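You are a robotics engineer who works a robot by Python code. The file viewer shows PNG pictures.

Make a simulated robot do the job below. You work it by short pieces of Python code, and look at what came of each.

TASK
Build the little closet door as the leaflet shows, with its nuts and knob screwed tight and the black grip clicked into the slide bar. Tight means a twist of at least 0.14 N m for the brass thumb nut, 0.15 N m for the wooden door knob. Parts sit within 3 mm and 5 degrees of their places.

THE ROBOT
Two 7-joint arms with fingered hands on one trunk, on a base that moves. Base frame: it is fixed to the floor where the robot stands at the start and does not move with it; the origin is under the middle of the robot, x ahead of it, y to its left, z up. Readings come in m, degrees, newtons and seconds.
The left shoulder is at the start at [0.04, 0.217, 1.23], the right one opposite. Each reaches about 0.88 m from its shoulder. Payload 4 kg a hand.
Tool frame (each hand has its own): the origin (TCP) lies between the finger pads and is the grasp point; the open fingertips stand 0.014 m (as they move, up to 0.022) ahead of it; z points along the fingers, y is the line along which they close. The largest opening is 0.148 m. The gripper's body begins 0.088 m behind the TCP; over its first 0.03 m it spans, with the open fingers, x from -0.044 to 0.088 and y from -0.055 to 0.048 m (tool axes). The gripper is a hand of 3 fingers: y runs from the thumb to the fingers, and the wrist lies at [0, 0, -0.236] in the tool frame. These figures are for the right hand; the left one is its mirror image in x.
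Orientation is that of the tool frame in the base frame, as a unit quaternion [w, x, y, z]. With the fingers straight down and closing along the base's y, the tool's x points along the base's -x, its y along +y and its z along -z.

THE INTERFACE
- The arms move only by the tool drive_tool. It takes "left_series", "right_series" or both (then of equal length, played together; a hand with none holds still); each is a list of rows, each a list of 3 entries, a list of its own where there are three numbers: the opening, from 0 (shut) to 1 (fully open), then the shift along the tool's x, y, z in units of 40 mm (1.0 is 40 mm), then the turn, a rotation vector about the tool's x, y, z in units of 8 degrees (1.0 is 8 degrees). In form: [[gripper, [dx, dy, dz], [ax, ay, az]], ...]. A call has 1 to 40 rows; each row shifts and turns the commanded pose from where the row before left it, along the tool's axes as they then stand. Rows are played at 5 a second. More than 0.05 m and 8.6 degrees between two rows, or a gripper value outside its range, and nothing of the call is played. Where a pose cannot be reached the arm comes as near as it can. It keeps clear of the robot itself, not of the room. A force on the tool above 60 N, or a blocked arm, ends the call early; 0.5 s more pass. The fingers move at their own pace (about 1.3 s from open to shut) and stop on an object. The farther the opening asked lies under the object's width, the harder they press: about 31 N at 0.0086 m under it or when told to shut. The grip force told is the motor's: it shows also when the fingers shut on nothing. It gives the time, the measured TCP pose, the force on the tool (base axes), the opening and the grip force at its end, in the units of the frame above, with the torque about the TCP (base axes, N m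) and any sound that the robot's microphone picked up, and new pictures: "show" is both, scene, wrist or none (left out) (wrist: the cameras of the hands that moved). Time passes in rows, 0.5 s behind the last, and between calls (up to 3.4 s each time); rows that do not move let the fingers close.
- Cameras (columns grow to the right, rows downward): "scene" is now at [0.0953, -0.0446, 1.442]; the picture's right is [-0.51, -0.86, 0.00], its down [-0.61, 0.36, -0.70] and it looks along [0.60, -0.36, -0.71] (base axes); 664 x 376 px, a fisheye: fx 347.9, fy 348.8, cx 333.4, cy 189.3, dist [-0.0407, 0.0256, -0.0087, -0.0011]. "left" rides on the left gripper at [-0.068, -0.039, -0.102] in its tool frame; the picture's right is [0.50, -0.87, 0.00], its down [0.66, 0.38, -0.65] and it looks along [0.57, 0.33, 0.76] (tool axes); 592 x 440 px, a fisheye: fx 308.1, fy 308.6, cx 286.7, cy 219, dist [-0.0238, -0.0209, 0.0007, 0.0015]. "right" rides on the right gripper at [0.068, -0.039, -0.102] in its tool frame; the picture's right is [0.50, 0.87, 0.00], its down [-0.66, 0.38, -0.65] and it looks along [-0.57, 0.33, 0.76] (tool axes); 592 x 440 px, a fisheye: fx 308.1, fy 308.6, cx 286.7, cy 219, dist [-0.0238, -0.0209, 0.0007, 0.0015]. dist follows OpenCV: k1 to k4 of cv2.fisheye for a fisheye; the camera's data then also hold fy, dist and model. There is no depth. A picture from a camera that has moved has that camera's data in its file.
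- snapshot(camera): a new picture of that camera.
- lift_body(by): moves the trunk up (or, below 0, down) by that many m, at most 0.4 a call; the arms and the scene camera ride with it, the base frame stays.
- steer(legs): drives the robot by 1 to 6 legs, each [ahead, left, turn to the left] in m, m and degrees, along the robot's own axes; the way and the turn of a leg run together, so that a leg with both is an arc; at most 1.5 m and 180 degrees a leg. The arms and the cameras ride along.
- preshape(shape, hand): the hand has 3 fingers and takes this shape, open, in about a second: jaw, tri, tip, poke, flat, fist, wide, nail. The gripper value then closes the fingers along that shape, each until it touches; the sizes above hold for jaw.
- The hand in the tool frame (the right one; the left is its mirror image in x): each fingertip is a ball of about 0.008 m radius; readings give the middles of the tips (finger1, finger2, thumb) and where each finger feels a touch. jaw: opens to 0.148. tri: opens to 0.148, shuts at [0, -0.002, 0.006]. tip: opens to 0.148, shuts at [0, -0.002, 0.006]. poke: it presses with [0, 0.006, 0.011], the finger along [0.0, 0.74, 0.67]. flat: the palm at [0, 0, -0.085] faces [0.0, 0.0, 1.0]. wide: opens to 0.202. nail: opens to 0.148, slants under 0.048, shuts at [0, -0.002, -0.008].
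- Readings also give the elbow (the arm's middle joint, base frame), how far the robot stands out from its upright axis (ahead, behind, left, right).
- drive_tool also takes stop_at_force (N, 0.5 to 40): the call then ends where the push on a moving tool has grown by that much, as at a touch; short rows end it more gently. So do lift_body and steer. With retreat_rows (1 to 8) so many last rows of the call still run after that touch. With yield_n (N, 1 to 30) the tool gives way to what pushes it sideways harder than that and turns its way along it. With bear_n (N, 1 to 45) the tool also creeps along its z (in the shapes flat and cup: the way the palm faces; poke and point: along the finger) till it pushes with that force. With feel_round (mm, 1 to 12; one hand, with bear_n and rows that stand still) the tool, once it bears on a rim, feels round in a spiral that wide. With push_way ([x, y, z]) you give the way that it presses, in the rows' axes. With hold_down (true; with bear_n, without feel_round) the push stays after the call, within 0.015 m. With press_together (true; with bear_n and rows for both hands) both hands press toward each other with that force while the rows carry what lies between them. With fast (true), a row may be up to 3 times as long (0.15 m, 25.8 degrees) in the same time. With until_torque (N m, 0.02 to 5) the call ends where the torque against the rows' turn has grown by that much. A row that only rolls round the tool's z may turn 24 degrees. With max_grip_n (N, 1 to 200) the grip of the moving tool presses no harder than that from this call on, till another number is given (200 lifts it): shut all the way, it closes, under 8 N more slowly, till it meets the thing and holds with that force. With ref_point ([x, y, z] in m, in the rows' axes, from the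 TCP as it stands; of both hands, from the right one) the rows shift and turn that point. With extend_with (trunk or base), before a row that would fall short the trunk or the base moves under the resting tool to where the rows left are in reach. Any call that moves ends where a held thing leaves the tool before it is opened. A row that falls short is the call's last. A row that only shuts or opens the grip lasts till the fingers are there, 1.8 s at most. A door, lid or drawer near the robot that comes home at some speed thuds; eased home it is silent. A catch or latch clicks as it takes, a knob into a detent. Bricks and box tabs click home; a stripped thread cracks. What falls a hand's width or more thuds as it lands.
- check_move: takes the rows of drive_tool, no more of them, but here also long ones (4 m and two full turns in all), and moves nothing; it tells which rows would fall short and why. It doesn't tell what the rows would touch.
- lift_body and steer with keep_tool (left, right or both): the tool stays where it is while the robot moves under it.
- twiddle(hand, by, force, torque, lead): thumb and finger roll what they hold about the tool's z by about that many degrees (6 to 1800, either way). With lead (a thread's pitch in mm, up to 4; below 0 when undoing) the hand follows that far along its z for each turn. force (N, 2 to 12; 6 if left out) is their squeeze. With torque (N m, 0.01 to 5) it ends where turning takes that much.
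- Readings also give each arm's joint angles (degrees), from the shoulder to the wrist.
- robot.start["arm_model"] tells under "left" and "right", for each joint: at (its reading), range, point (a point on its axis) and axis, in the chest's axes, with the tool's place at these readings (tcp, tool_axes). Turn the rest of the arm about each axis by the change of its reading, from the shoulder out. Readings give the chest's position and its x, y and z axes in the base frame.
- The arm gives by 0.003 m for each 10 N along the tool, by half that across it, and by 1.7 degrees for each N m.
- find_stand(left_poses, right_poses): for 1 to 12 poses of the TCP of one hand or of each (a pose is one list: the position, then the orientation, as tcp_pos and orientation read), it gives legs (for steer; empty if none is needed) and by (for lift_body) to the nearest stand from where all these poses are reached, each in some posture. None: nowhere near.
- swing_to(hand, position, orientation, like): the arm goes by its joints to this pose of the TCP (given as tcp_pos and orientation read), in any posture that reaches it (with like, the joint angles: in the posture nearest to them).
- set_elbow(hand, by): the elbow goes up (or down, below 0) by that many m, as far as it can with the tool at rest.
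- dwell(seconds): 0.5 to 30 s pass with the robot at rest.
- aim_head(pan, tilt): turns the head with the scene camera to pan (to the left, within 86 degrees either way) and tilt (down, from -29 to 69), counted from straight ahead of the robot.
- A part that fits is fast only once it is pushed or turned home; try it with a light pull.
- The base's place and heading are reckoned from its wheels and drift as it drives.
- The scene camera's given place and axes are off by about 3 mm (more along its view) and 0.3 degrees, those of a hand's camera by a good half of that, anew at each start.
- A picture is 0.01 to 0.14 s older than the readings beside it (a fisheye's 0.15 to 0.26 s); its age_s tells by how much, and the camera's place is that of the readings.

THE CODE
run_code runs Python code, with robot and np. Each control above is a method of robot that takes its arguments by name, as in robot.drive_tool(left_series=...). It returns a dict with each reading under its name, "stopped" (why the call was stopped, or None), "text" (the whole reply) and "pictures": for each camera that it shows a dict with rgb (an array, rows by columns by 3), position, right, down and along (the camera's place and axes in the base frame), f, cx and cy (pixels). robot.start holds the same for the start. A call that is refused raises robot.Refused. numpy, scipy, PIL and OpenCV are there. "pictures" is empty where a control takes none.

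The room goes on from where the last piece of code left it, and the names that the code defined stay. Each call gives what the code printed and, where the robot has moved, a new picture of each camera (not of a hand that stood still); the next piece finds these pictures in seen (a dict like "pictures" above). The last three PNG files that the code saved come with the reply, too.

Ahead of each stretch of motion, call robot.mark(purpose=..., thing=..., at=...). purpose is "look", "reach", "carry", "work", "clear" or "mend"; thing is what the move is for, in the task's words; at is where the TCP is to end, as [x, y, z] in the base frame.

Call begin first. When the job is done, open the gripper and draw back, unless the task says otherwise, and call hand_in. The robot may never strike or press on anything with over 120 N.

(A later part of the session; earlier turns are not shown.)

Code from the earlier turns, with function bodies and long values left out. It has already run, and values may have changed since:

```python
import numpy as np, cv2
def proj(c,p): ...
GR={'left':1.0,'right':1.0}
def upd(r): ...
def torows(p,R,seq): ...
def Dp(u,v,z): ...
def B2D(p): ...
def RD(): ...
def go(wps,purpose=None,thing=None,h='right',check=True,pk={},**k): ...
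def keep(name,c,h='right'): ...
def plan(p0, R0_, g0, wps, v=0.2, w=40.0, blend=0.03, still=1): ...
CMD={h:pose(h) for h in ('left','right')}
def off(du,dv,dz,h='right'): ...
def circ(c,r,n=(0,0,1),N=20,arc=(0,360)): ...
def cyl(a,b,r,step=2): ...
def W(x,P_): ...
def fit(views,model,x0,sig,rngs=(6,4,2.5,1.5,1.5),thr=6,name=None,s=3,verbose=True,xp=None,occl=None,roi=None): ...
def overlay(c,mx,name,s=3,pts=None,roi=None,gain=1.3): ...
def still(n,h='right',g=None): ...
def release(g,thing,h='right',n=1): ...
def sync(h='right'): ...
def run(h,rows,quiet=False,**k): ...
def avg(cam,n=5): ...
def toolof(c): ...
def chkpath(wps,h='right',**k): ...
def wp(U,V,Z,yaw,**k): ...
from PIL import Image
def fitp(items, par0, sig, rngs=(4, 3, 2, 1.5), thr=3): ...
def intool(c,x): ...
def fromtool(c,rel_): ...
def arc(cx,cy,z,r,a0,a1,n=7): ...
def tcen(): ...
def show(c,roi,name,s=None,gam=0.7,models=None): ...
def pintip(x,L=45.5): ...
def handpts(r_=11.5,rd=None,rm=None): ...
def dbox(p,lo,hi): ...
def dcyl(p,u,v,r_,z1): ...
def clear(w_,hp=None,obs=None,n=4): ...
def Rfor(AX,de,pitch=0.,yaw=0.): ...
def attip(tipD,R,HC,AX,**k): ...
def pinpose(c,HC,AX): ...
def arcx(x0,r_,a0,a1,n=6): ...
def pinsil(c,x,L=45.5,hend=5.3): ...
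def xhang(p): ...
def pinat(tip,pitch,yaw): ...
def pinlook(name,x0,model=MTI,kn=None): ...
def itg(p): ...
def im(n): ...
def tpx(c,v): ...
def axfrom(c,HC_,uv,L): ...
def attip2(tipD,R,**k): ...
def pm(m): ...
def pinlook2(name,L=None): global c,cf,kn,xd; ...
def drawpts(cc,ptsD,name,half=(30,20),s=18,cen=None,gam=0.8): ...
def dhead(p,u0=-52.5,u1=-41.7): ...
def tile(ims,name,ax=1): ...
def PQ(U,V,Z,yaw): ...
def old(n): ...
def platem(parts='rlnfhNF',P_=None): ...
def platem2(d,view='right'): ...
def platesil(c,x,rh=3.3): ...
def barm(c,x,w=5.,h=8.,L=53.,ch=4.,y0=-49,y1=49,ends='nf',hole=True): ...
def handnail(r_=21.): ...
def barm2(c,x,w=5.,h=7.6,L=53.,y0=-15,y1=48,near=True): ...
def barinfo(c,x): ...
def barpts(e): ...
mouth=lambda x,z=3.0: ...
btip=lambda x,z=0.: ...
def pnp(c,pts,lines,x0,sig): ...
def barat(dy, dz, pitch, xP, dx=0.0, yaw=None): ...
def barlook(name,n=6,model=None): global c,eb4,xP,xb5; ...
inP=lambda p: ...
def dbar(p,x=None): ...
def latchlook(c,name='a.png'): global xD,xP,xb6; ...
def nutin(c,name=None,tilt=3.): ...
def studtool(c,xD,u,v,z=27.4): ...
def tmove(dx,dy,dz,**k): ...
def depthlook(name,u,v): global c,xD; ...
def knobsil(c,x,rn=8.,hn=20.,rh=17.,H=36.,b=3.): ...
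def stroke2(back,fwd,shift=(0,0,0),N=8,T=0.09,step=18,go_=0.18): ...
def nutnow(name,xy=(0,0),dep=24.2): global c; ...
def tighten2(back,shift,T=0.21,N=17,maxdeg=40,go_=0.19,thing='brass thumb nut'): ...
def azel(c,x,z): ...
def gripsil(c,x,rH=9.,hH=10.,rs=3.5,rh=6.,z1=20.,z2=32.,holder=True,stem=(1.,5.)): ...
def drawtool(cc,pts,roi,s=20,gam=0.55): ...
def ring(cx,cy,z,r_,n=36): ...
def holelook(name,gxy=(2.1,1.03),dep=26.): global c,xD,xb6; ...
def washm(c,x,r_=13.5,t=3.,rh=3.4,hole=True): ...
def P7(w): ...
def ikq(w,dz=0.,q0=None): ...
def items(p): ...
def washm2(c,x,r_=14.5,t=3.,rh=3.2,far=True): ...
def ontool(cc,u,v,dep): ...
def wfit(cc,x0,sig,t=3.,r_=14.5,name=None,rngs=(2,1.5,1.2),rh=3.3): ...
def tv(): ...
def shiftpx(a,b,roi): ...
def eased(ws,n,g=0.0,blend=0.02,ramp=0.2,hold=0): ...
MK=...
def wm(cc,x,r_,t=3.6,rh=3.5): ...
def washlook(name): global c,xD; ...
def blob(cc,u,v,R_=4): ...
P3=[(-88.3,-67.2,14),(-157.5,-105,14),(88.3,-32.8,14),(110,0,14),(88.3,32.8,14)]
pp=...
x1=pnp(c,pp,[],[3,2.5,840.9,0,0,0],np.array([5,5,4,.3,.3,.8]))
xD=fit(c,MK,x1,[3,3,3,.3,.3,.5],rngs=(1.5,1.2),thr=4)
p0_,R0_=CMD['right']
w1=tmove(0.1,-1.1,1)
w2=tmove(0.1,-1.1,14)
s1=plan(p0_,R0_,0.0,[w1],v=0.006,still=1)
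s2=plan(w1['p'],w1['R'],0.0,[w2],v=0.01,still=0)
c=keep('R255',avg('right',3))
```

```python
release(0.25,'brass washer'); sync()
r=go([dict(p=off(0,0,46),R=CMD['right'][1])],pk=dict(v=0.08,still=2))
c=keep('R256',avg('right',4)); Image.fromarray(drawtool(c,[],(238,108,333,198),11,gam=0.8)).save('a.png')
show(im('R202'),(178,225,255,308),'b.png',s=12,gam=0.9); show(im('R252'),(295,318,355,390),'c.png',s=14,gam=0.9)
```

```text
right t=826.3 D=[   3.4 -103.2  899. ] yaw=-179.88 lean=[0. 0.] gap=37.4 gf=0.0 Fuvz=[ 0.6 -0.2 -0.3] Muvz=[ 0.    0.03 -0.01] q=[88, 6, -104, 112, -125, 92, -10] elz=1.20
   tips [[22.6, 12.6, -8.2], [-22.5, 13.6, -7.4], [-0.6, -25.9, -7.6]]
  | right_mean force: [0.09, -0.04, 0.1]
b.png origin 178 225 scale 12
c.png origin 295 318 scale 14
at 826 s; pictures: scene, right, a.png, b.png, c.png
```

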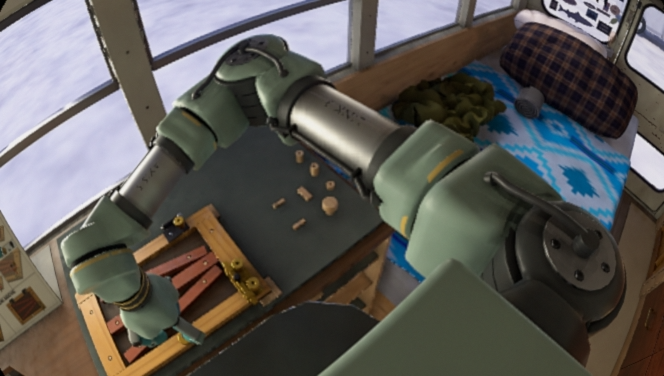

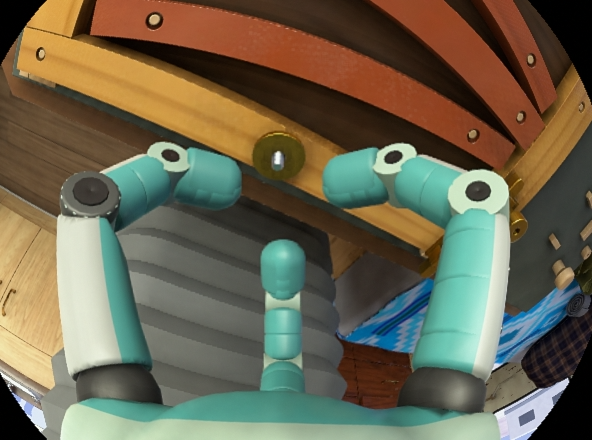

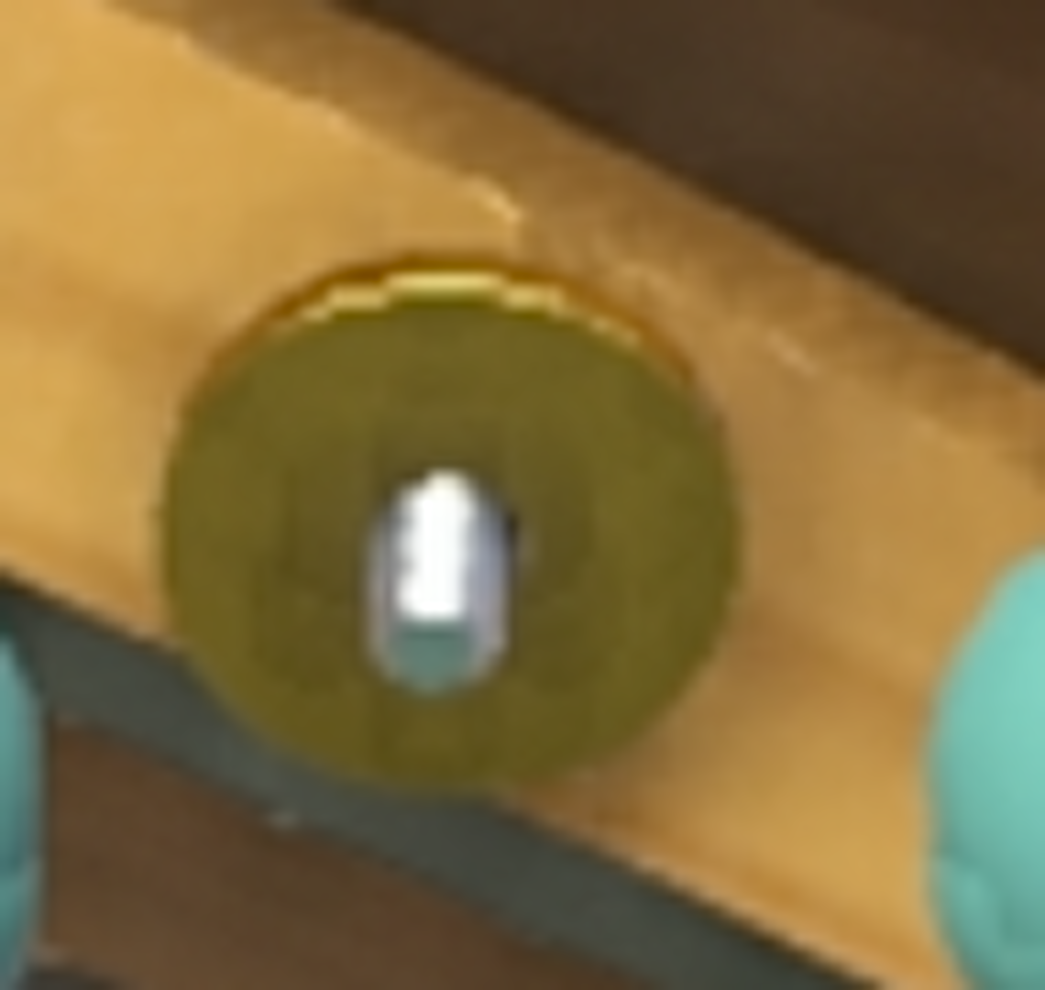

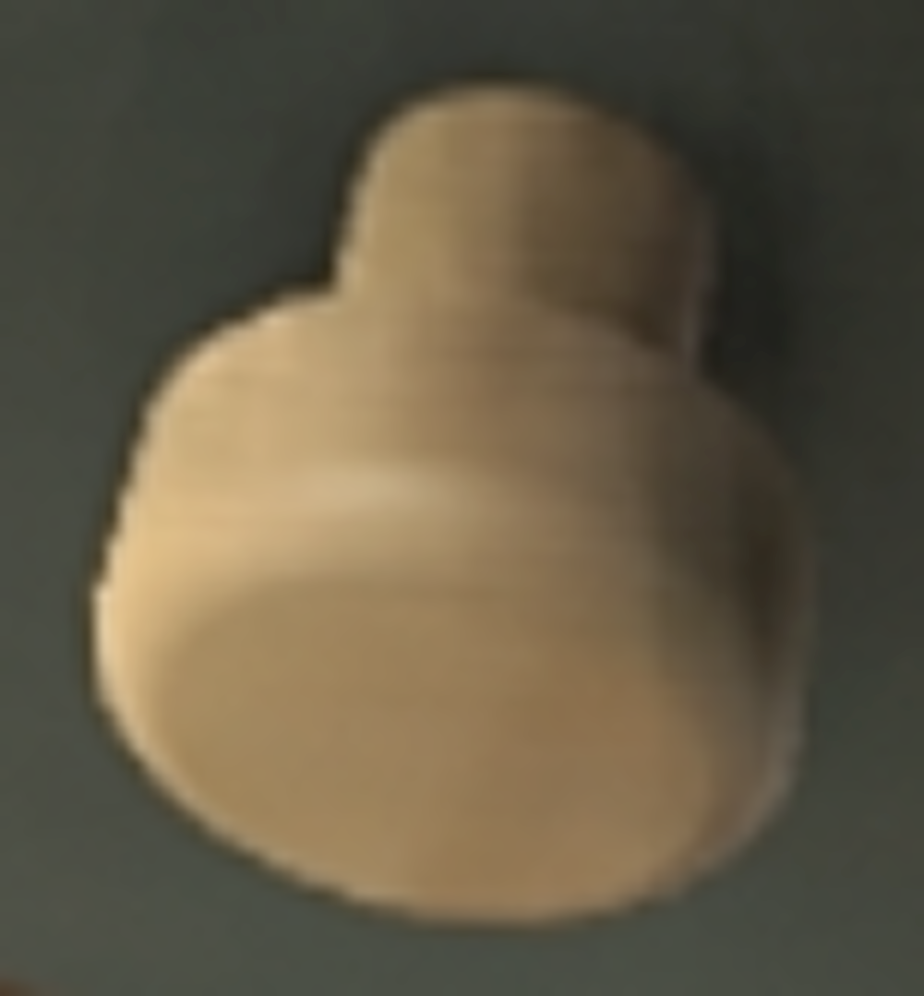

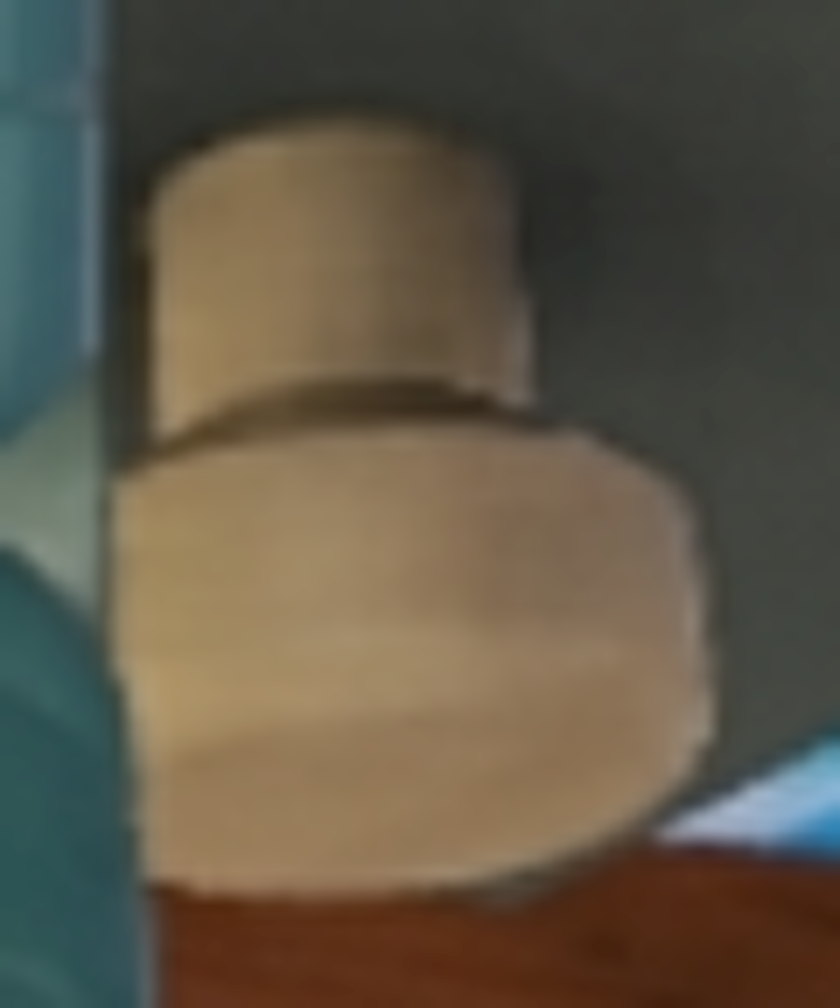

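```python
def knobm(cc,x,rn,hn,rh,h2,rt,H,parts='all'):
    az,el=azel(cc,x,H)
    m=arc(0,0,0.2,rn-.1,az-70,az+70,6)
    if parts=='all': m+=[cyl((0,0,1.5),(0,0,5),rn,1)]
    m+=arc(0,0,hn,rh,az+45,az+80,3)+arc(0,0,hn,rh,az-80,az-45,3)+[cyl((0,0,hn+1),(0,0,h2-1),rh,1)]+arc(0,0,H,rt,az+140,az+220,6)
    return m
cs=[im('R202'),im('R252'),im('R201')]
def itemsK(p):
    xs=[np.array([p[6+2*i],p[7+2*i],831.7,0,0,0]) for i in range(3)]
    return [(c_,knobm(c_,x,*p[:6]),x) for c_,x in zip(cs,xs)]
k0=[9.03,22.13,16.03,31.1,13.53,35.2]; xy=[]
for c_ in cs:
    x0=np.array([381,-46,831.7,0,0,0.]); xy+=list(fit(c_,knobm(c_,x0,*k0),x0,[4,4,.05,.05,.05,.01],rngs=(8,6,4,3),thr=3)[:2])
KP2,sd=fitp(itemsK,k0+xy,[1.5,3,1.5,1,1,2]+[2]*6,rngs=(5,4,3,2,1.5)); print(KP2.round(2),sd.round(2))
for (c_,m,x),n in zip(itemsK(KP2),'abc'): overlay(c_,[(m,x)],n+'.png',s=8)
```

```text
fit [381.52 -46.27 831.7   -0.    -0.     0.  ] sd [0.07 0.12 0.05 0.05 0.05 0.01] n 72 med 0.3
fit [382.76 -48.74 831.7   -0.01   0.01   0.  ] sd [0.15 0.17 0.05 0.05 0.05 0.01] n 57 med 0.28
fit [381.21 -47.17 831.69  -0.     0.     0.  ] sd [0.09 0.12 0.05 0.05 0.05 0.01] n 66 med 0.24
[  9.01  20.1   15.99  31.1   12.71  33.14 381.66 -46.13 382.91 -48.97 382.35 -49.8 ] [0.11 0.19 0.08 1.   0.35 0.21 0.07 0.17 0.17 0.2  0.12 0.19]
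at 826 s; pictures: a.png, b.png, c.png
```

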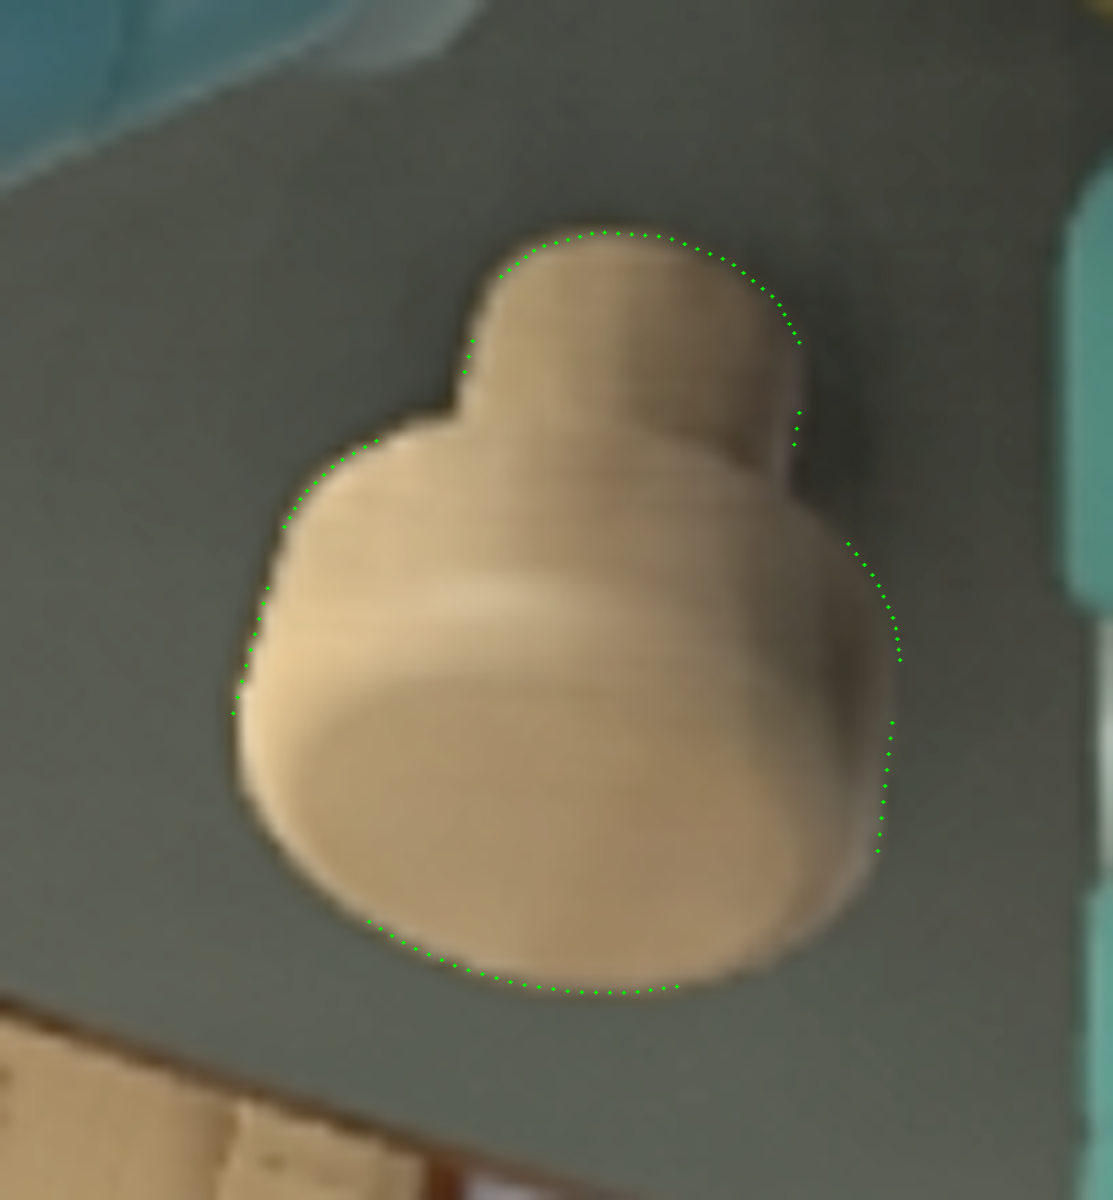

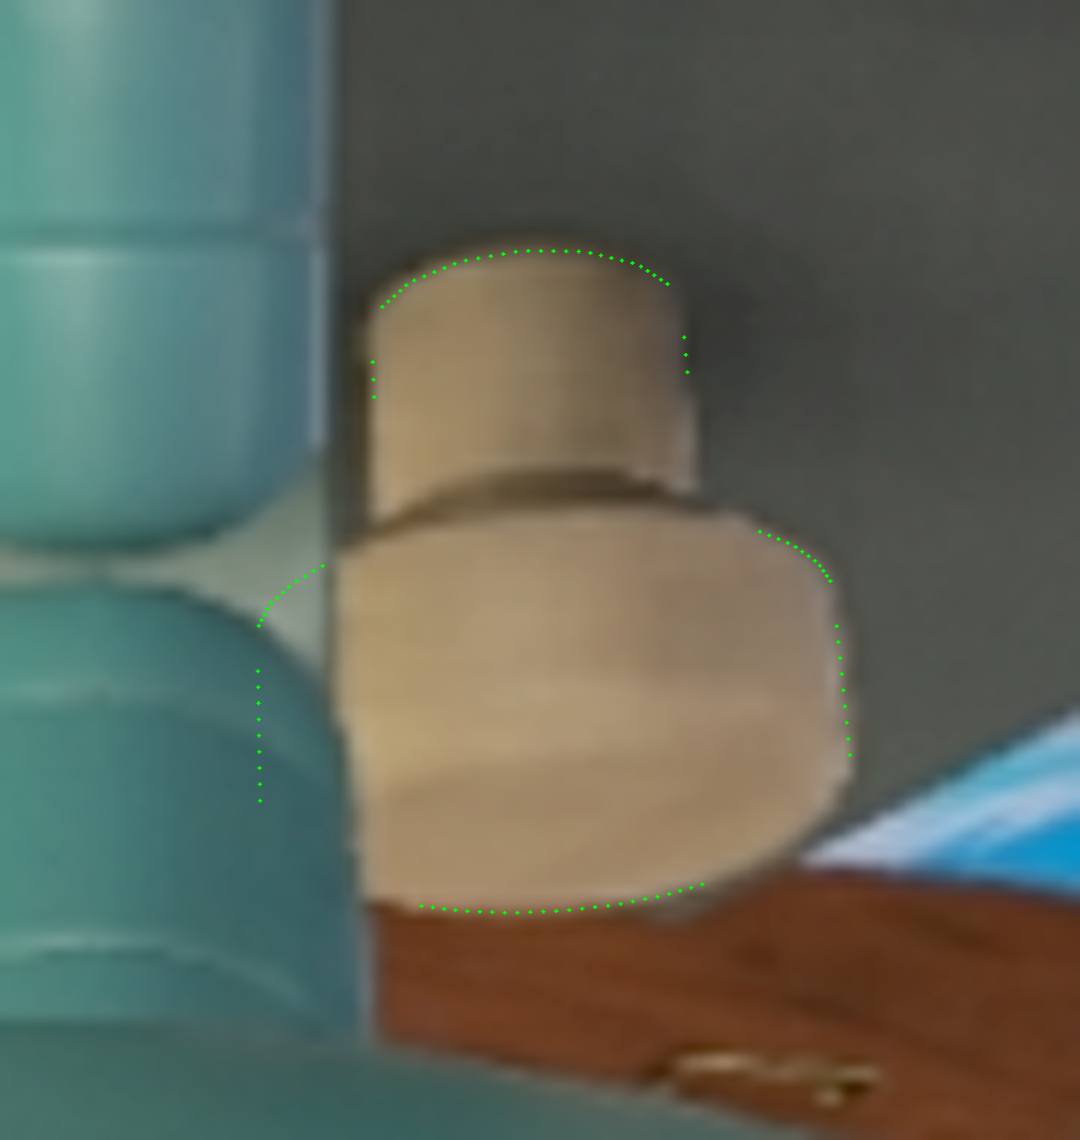

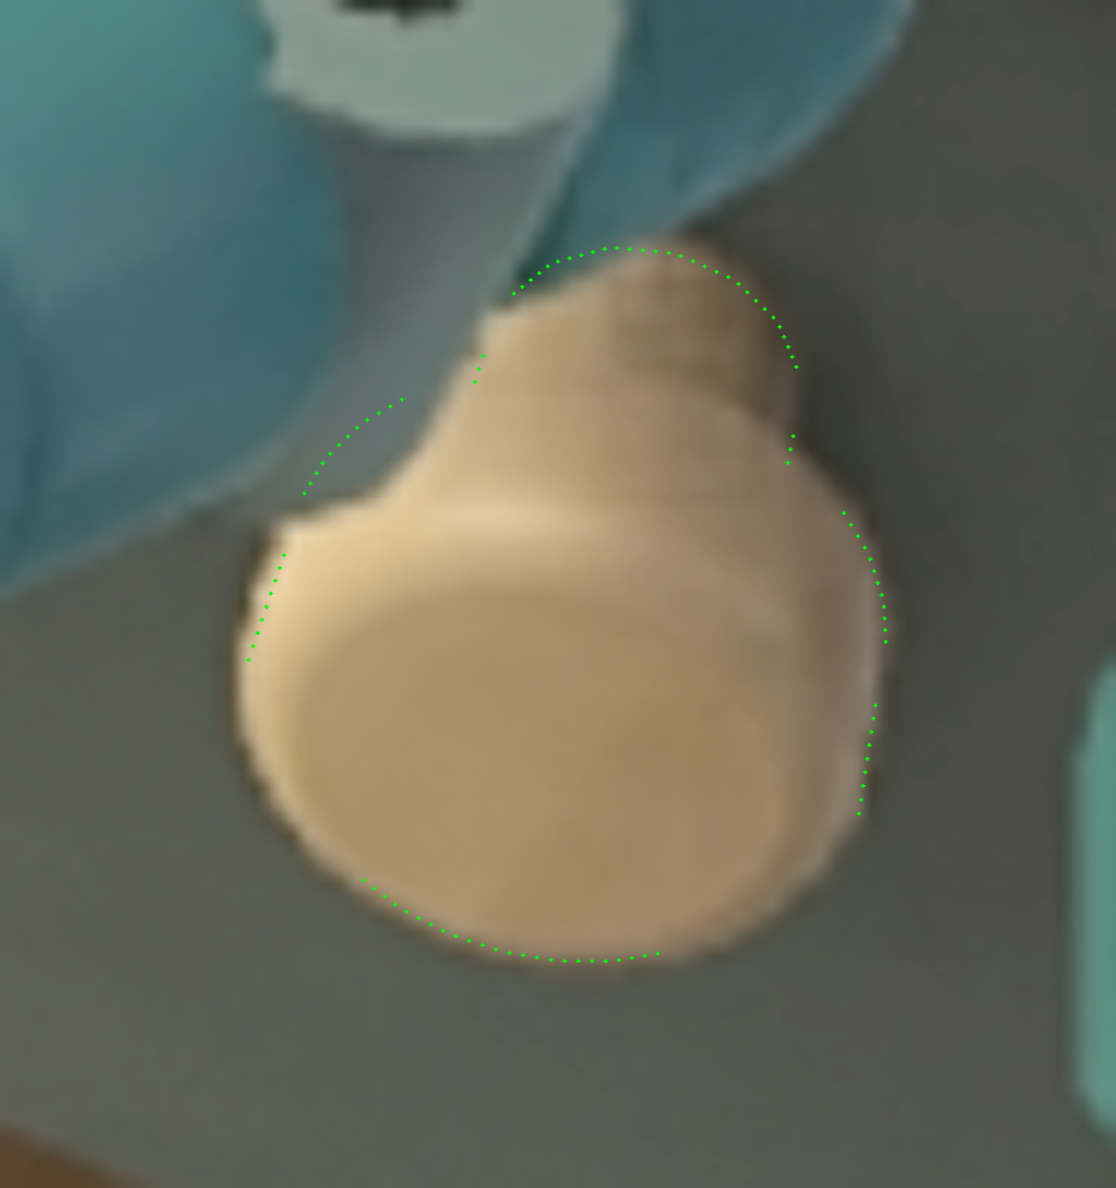

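```python
robot.mark(purpose='reach',thing='wooden door knob',at=[float(x) for x in Dp(381.5,-48.5,863)])
r=upd(robot.preshape(shape='tip',hand='right')); GR['right']=1.0
ws=[wp(60,-90,930,186,g=0.32),wp(300,-55,928,208),wp(381.5,-48.5,905,215),wp(381.5,-48.5,863.5,215)]
r=go(ws,pk=dict(v=0.16,w=30,blend=0.025,still=2))
c=keep('R257',avg('right',4)); KK=KP2[:6]
def knobin(cc,x0,sig,name=None,rngs=(6,4,3,2,1.5)):
    rn,hn,rh,h2,rt,H=KK; az,el=azel(cc,x0,H)
    m=arc(0,0,0.2,rn-.1,az-45,az+45,6)+arc(0,0,30.2,rh-.1,az+100,az+150,4)+arc(0,0,30.2,rh-.1,az+210,az+260,4)+arc(0,0,hn,rh,az-25,az+25,4)
    x=fit(cc,m,x0,sig,rngs=rngs,thr=2,verbose=False); e=intool(cc,x); print('knob foot',e[0].round(2),'head',(e[0]+e[1]@[0,0,25]).round(2))
    if name: overlay(cc,[(m,x)],name,s=8)
    return x
xK=knobin(c,np.array([382,-48,831.7,0,0,0.]),[4,4,1,.1,.1,.01],'a.png',rngs=(10,8,6,4,3,2,1.5))
```

```text
right t=831.7 D=[383.3 -51.  863.9] yaw=-145.37 lean=[0.01 0.26] gap=46.7 gf=0.1 Fuvz=[-0.2  0.8 -0.2] Muvz=[ 0.03 -0.04  0.  ] q=[97, 61, -123, 116, -121, 75, -89] elz=1.23
   tips [[27.0, 15.7, 5.4], [-27.7, 16.3, 6.4], [0.3, -31.3, 6.3]]
  | right_mean force: [-0.06, -0.11, 0.08]
knob foot [ 4.32 -2.97 30.99] head [ 4.38 -2.92  5.99]
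at 832 s; pictures: scene, right, a.png
```

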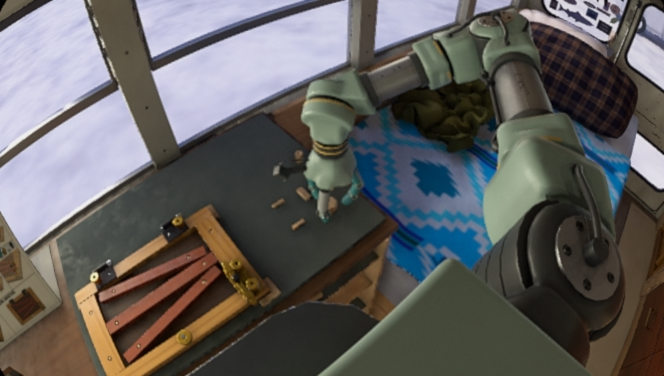

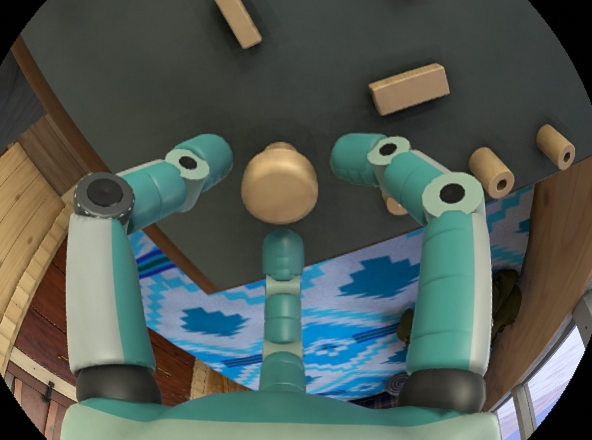

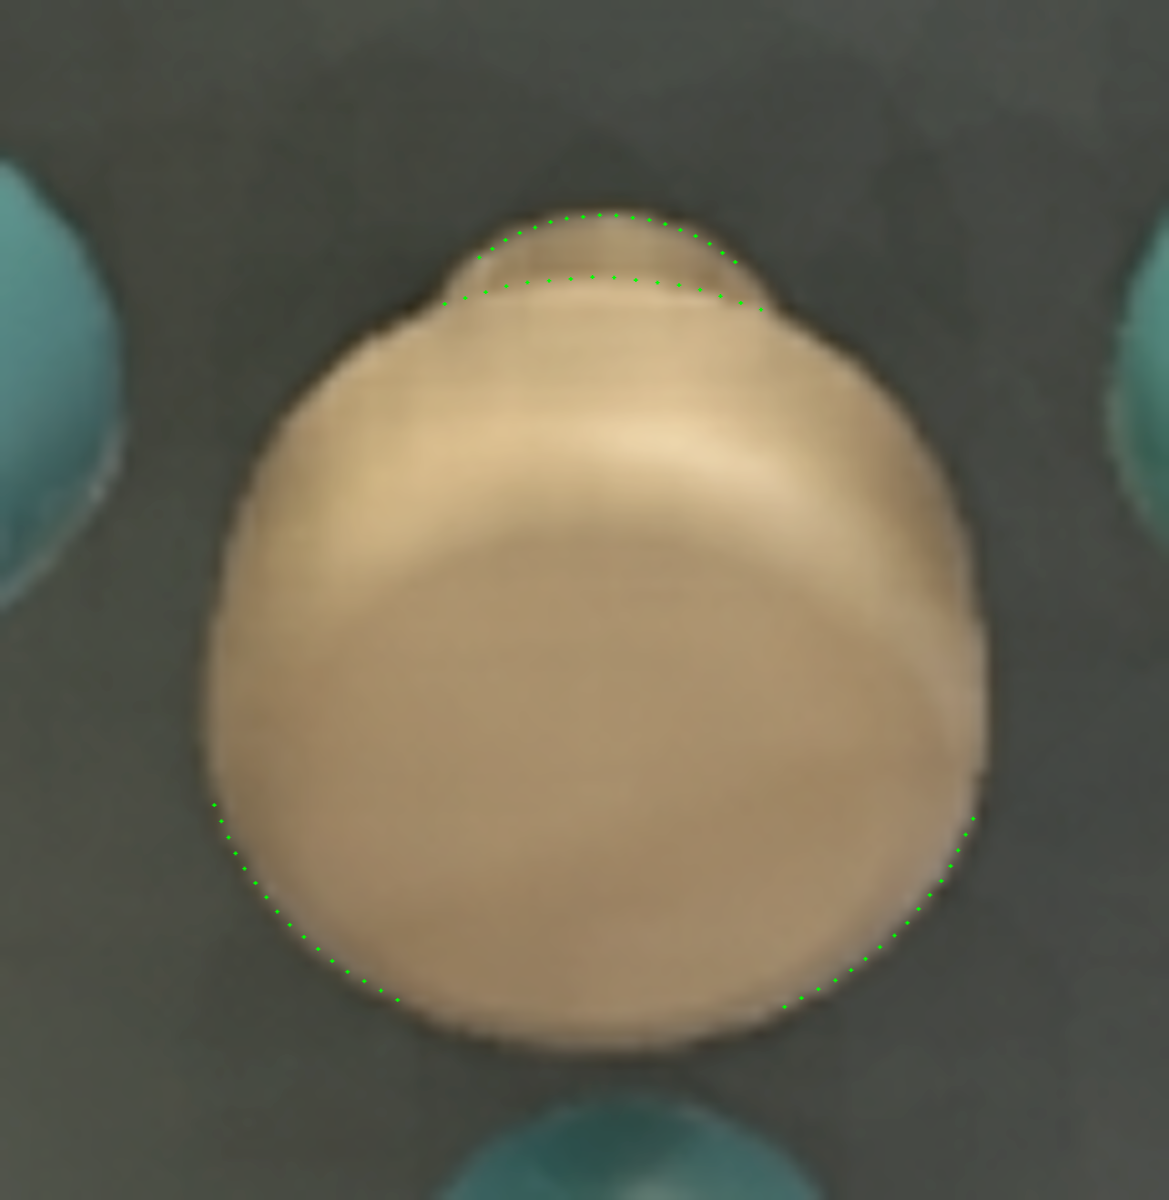

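```python
r=run('right',[[0.32,[1.35/40,-1.65/40,0],[0,0,0]]]*2+[[0.32,[0,0,0],[0,0,0]]]+still(6,g=0.0),max_grip_n=10); tv(); print(tcen())
c=keep('R258',avg('right',4)); xK=knobin(c,fromtool(c,(np.array([1.7,0.3,31.]),toolof(c)[1].T@RD())),[3,3,.05,3,3,.01],'a.png')
```

```text
right t=834.5 D=[378.9 -50.8 863.3] yaw=-145.37 lean=[0.01 0.26] gap=25.7 gf=6.4 Fuvz=[0.3 0.7 0.1] Muvz=[ 0.01  0.03 -0.03] q=[97, 60, -123, 116, -121, 76, -89] elz=1.23
   tips [[20.4, 11.1, 5.9], [-18.5, 10.2, 5.4], [-0.7, -20.4, 6.1]]
  | right_mean force: [-0.12, 0.08, 0.14]
  | right_touch: [[0.0151, 0.0084, 0.0055], [-0.0129, 0.0073, 0.0068], [0.0015, -0.0144, 0.0072]]
  rho23.2 z  5.9 in 5.9 dn-0.4 |  rho21.1 z  5.4 in 6.3 dn 1.4 |  rho20.4 z  6.1 in 6.1 dn 1.1 |
[1.3637 1.1374]
knob foot [ 3.12  0.53 30.99] head [3.17 0.98 5.99]
at 835 s; pictures: scene, right, a.png
```

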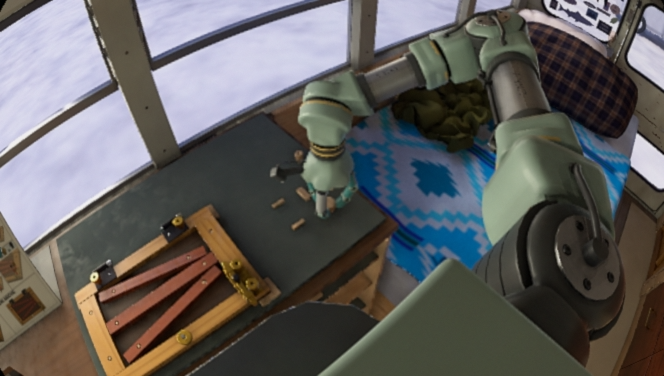

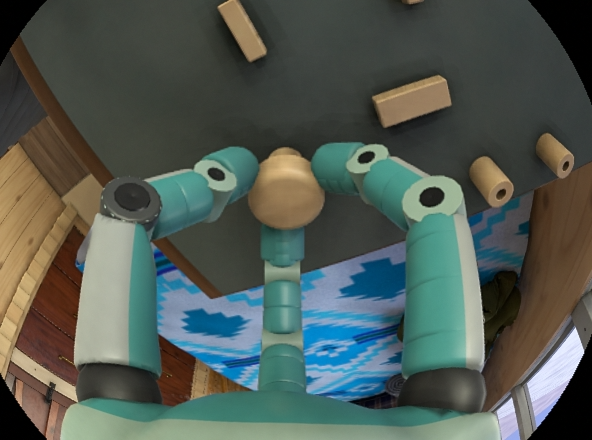

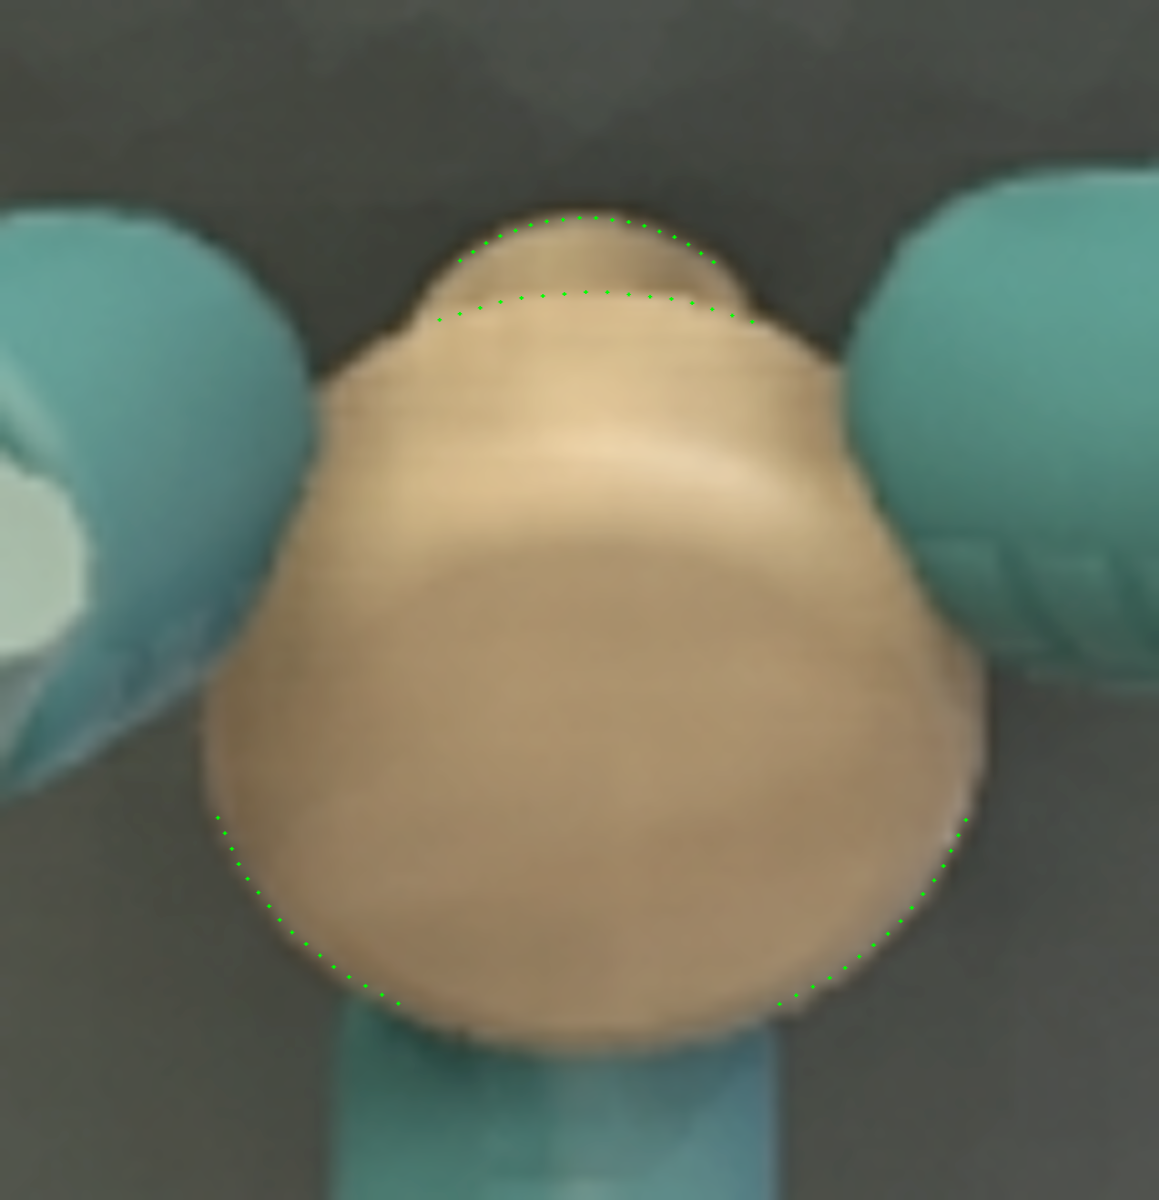

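```python
w1=dict(p=off(0,0,50),R=CMD['right'][1])
ws=[w1,wp(280,-30,935,240),wp(120,-40,935,280),wp(1.5,-103,924,315)]
r=go(ws,'carry','wooden door knob',pk=dict(v=0.14,w=36,blend=0.03,still=2)); tv(); print(tcen())
c=keep('R259',avg('right',5)); xK=knobin(c,fromtool(c,(np.array([3.1,0.6,31.]),toolof(c)[1].T@RD())),[3,3,.05,3,3,.01],'a.png')
Image.fromarray(c['rgb']).resize((1184,880),Image.BICUBIC).save('c.png')
chkpath([wp(1.5,-103,897,y) for y in (315,250,190,130,70,10)])
```

```text
right t=839.2 D=[   1.1 -101.7  924.2] yaw=-45.00 lean=[-0.09 -0.33] gap=26.5 gf=6.9 Fuvz=[-0.5  0.9  0.5] Muvz=[-0.02 -0.04 -0.02] q=[101, 2, -113, 112, -110, 76, -139] elz=1.28
   tips [[18.8, 11.4, 5.0], [-18.5, 10.2, 5.4], [-0.7, -20.4, 6.1]]
  | right_mean force: [0.07, -0.27, -0.22]
  | right_touch: [[0.0155, 0.0081, 0.0062], [-0.0124, 0.0076, 0.0072], [0.0012, -0.0137, 0.006]]
  rho22.0 z  5.0 in 4.5 dn 1.2 |  rho21.1 z  5.4 in 6.6 dn 1.8 |  rho20.4 z  6.1 in 6.8 dn-0.1 |
[1.6622 1.5869]
knob foot [ 3.12  1.08 30.99] head [3.09 1.42 5.99]
every row is in reach
at 839 s; pictures: scene, right, a.png, c.png
```

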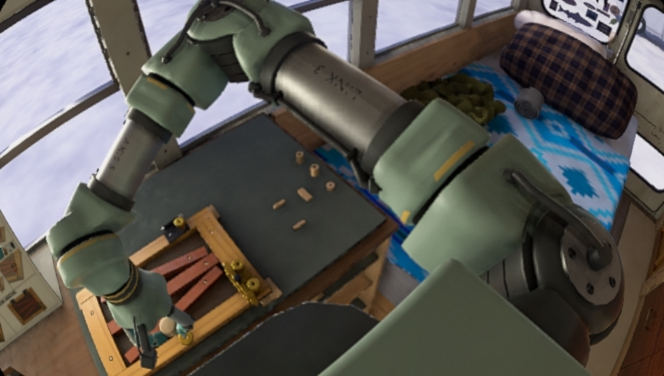

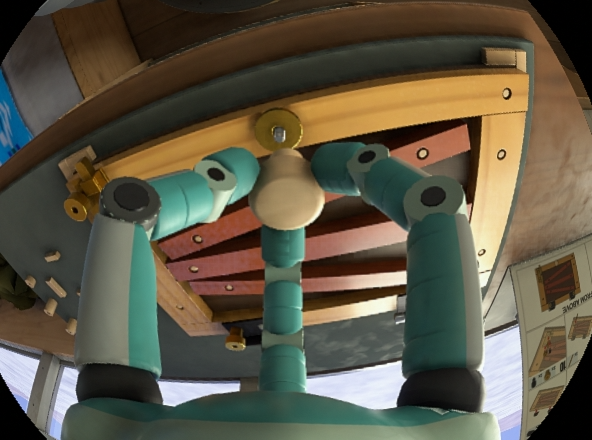

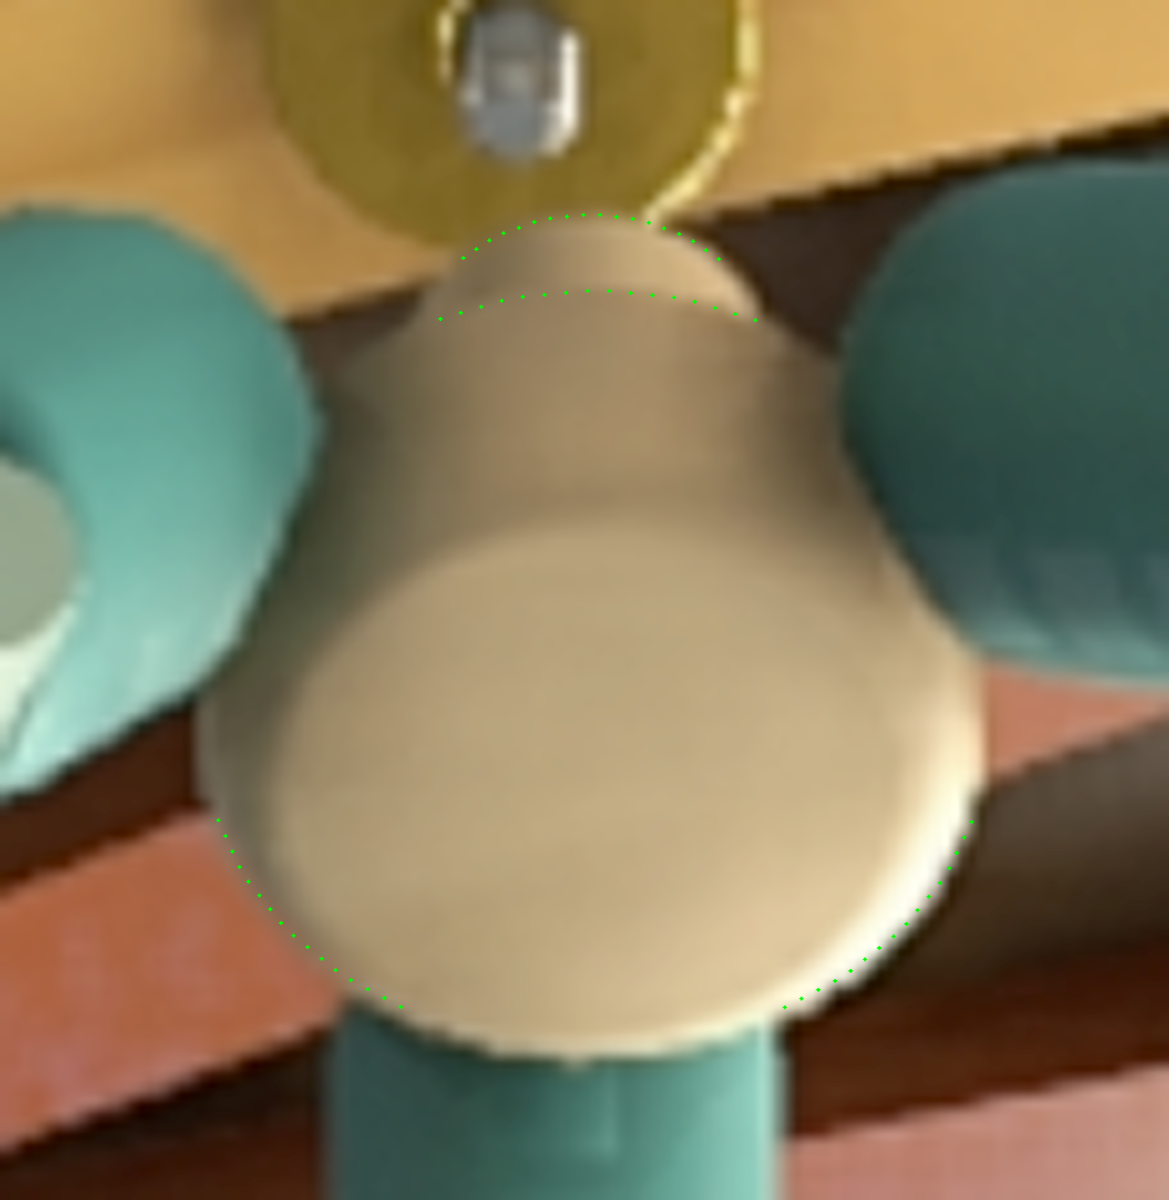

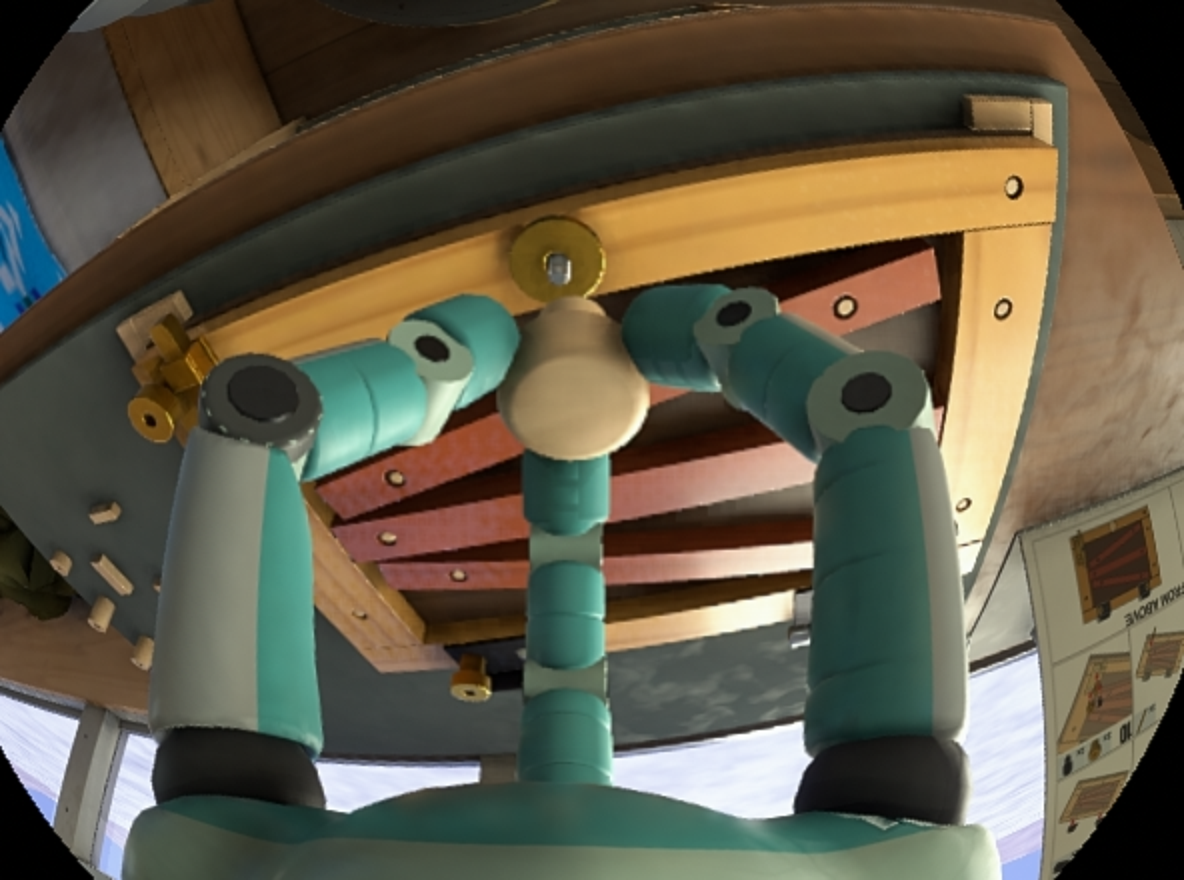

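```python
PK=[(-157.5,-105,14),(-157.5,-55,14),(-88.3,-67.2,14),(88.3,-32.8,14),(110,0,14),(88.3,32.8,14),(157.5,55,14),(-157.5,55,14)]
uv=[(1014,186),(1003,309),(846,306),(396,478),(389,538),(459,575),(361,614),(964,504)]
pp=[(p_,((u-.5)/2,(v-.5)/2)) for p_,(u,v) in zip(PK,uv)]
x1=pnp(c,pp,[],[1,1,840.2,0,0,0],np.array([5,5,4,.4,.4,.8])); print(studtool(c,x1,0,-105,29.5).round(2))
MK2=[circ(p_,2.6) for p_ in PK]
xD=fit(c,MK2,x1,[3,3,3,.3,.3,.5],rngs=(1.5,1.2),thr=4); s_=studtool(c,xD,0,-105,29.5); print(s_.round(2))
overlay(c,[([cyl((0,-105,19),(0,-105,28),3,1),circ((0,-105,29.5),1.8),circ((0,-105,17.6),14.2,N=48)],xD)],'b.png',roi=(250,102,310,162))
print(B2D(toolof(c)[0]))
```

```text
[  2.26   1.21 839.73  -0.19   0.07   0.11] [0.22 0.25 0.27 0.22 0.16 0.13] [-0.5 -0.3  0.4 -0.2  0.2  0.4  0.6  0.3 -0.6 -0.1  0.3  0.  -0.4 -0.3 -0.   0.1]
[ 2.57 -3.18 54.19]
fit [  2.68   1.15 839.31  -0.38  -0.06  -0.06] sd [0.12 0.13 0.12 0.11 0.08 0.07] n 159 med 0.18
[ 2.52 -3.19 54.27]
[  2.0605 -99.464  923.7548]
at 839 s; pictures: b.png
```

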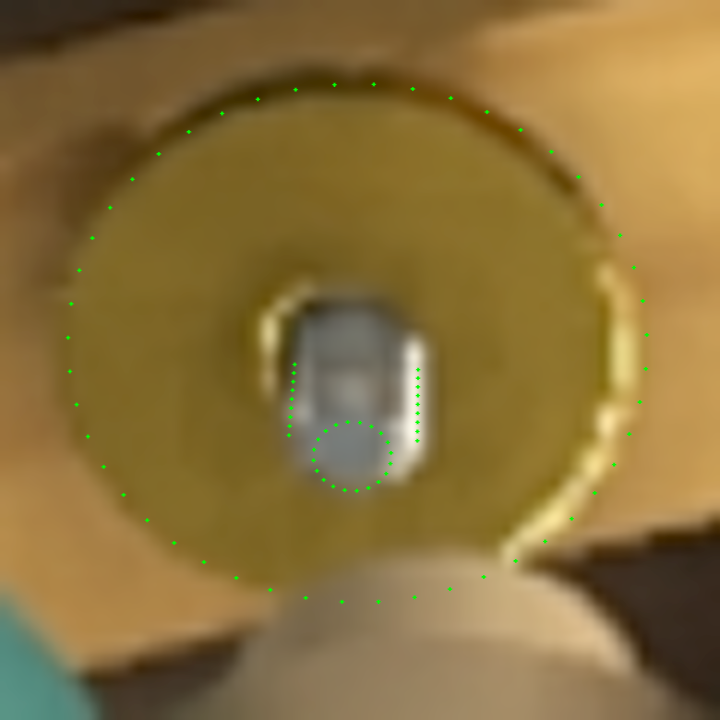

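```python
import inspect
r=go([tmove(-0.6,-4.3,20.5)],'carry','wooden door knob',pk=dict(v=0.04,still=1))
upd(robot.dwell(seconds=0.5))
c=keep('R260',avg('right',4)); cl=keep('L260',avg('left',4))
x=fit(c,MK2,xD,[1.5,1.5,1.0,.2,.2,.2],rngs=(3,2,1.5,1.5),name='b.png')
print(studtool(c,x,0,-105,29.5), studtool(c,xD,0,-105,29.5))
xk=knobin(c,fromtool(c,(np.array([3.1,1.1,31.]),toolof(c)[1].T@RD())),[3,3,.05,3,3,.01],'a.png')
print(tcen())
```

```text
right t=840.3 D=[   5.8 -103.9  903.7] yaw=-45.00 lean=[-0.09 -0.33] gap=26.5 gf=7.2 Fuvz=[0.1 0.8 0.7] Muvz=[0.02 0.01 0.01] q=[99, 2, -115, 112, -112, 75, -137] elz=1.26
   tips [[18.8, 11.4, 5.0], [-18.5, 10.2, 5.4], [-0.7, -20.4, 6.1]]
  | right_touch: [[0.0151, 0.0079, 0.0061], [-0.0126, 0.0083, 0.0069], [0.0011, -0.014, 0.0062]]
fit [  1.16   0.25 839.9   -0.3   -0.06  -0.03] sd [0.11 0.12 0.1  0.09 0.07 0.06] n 150 med 0.15
[ 4.3743  2.2766 34.2191] [ 2.6689  1.9048 34.6823]
knob foot [ 3.24  0.91 30.98] head [2.64 1.33 5.99]
[0.8767 1.2686]
at 841 s; pictures: scene, right, b.png, a.png
```

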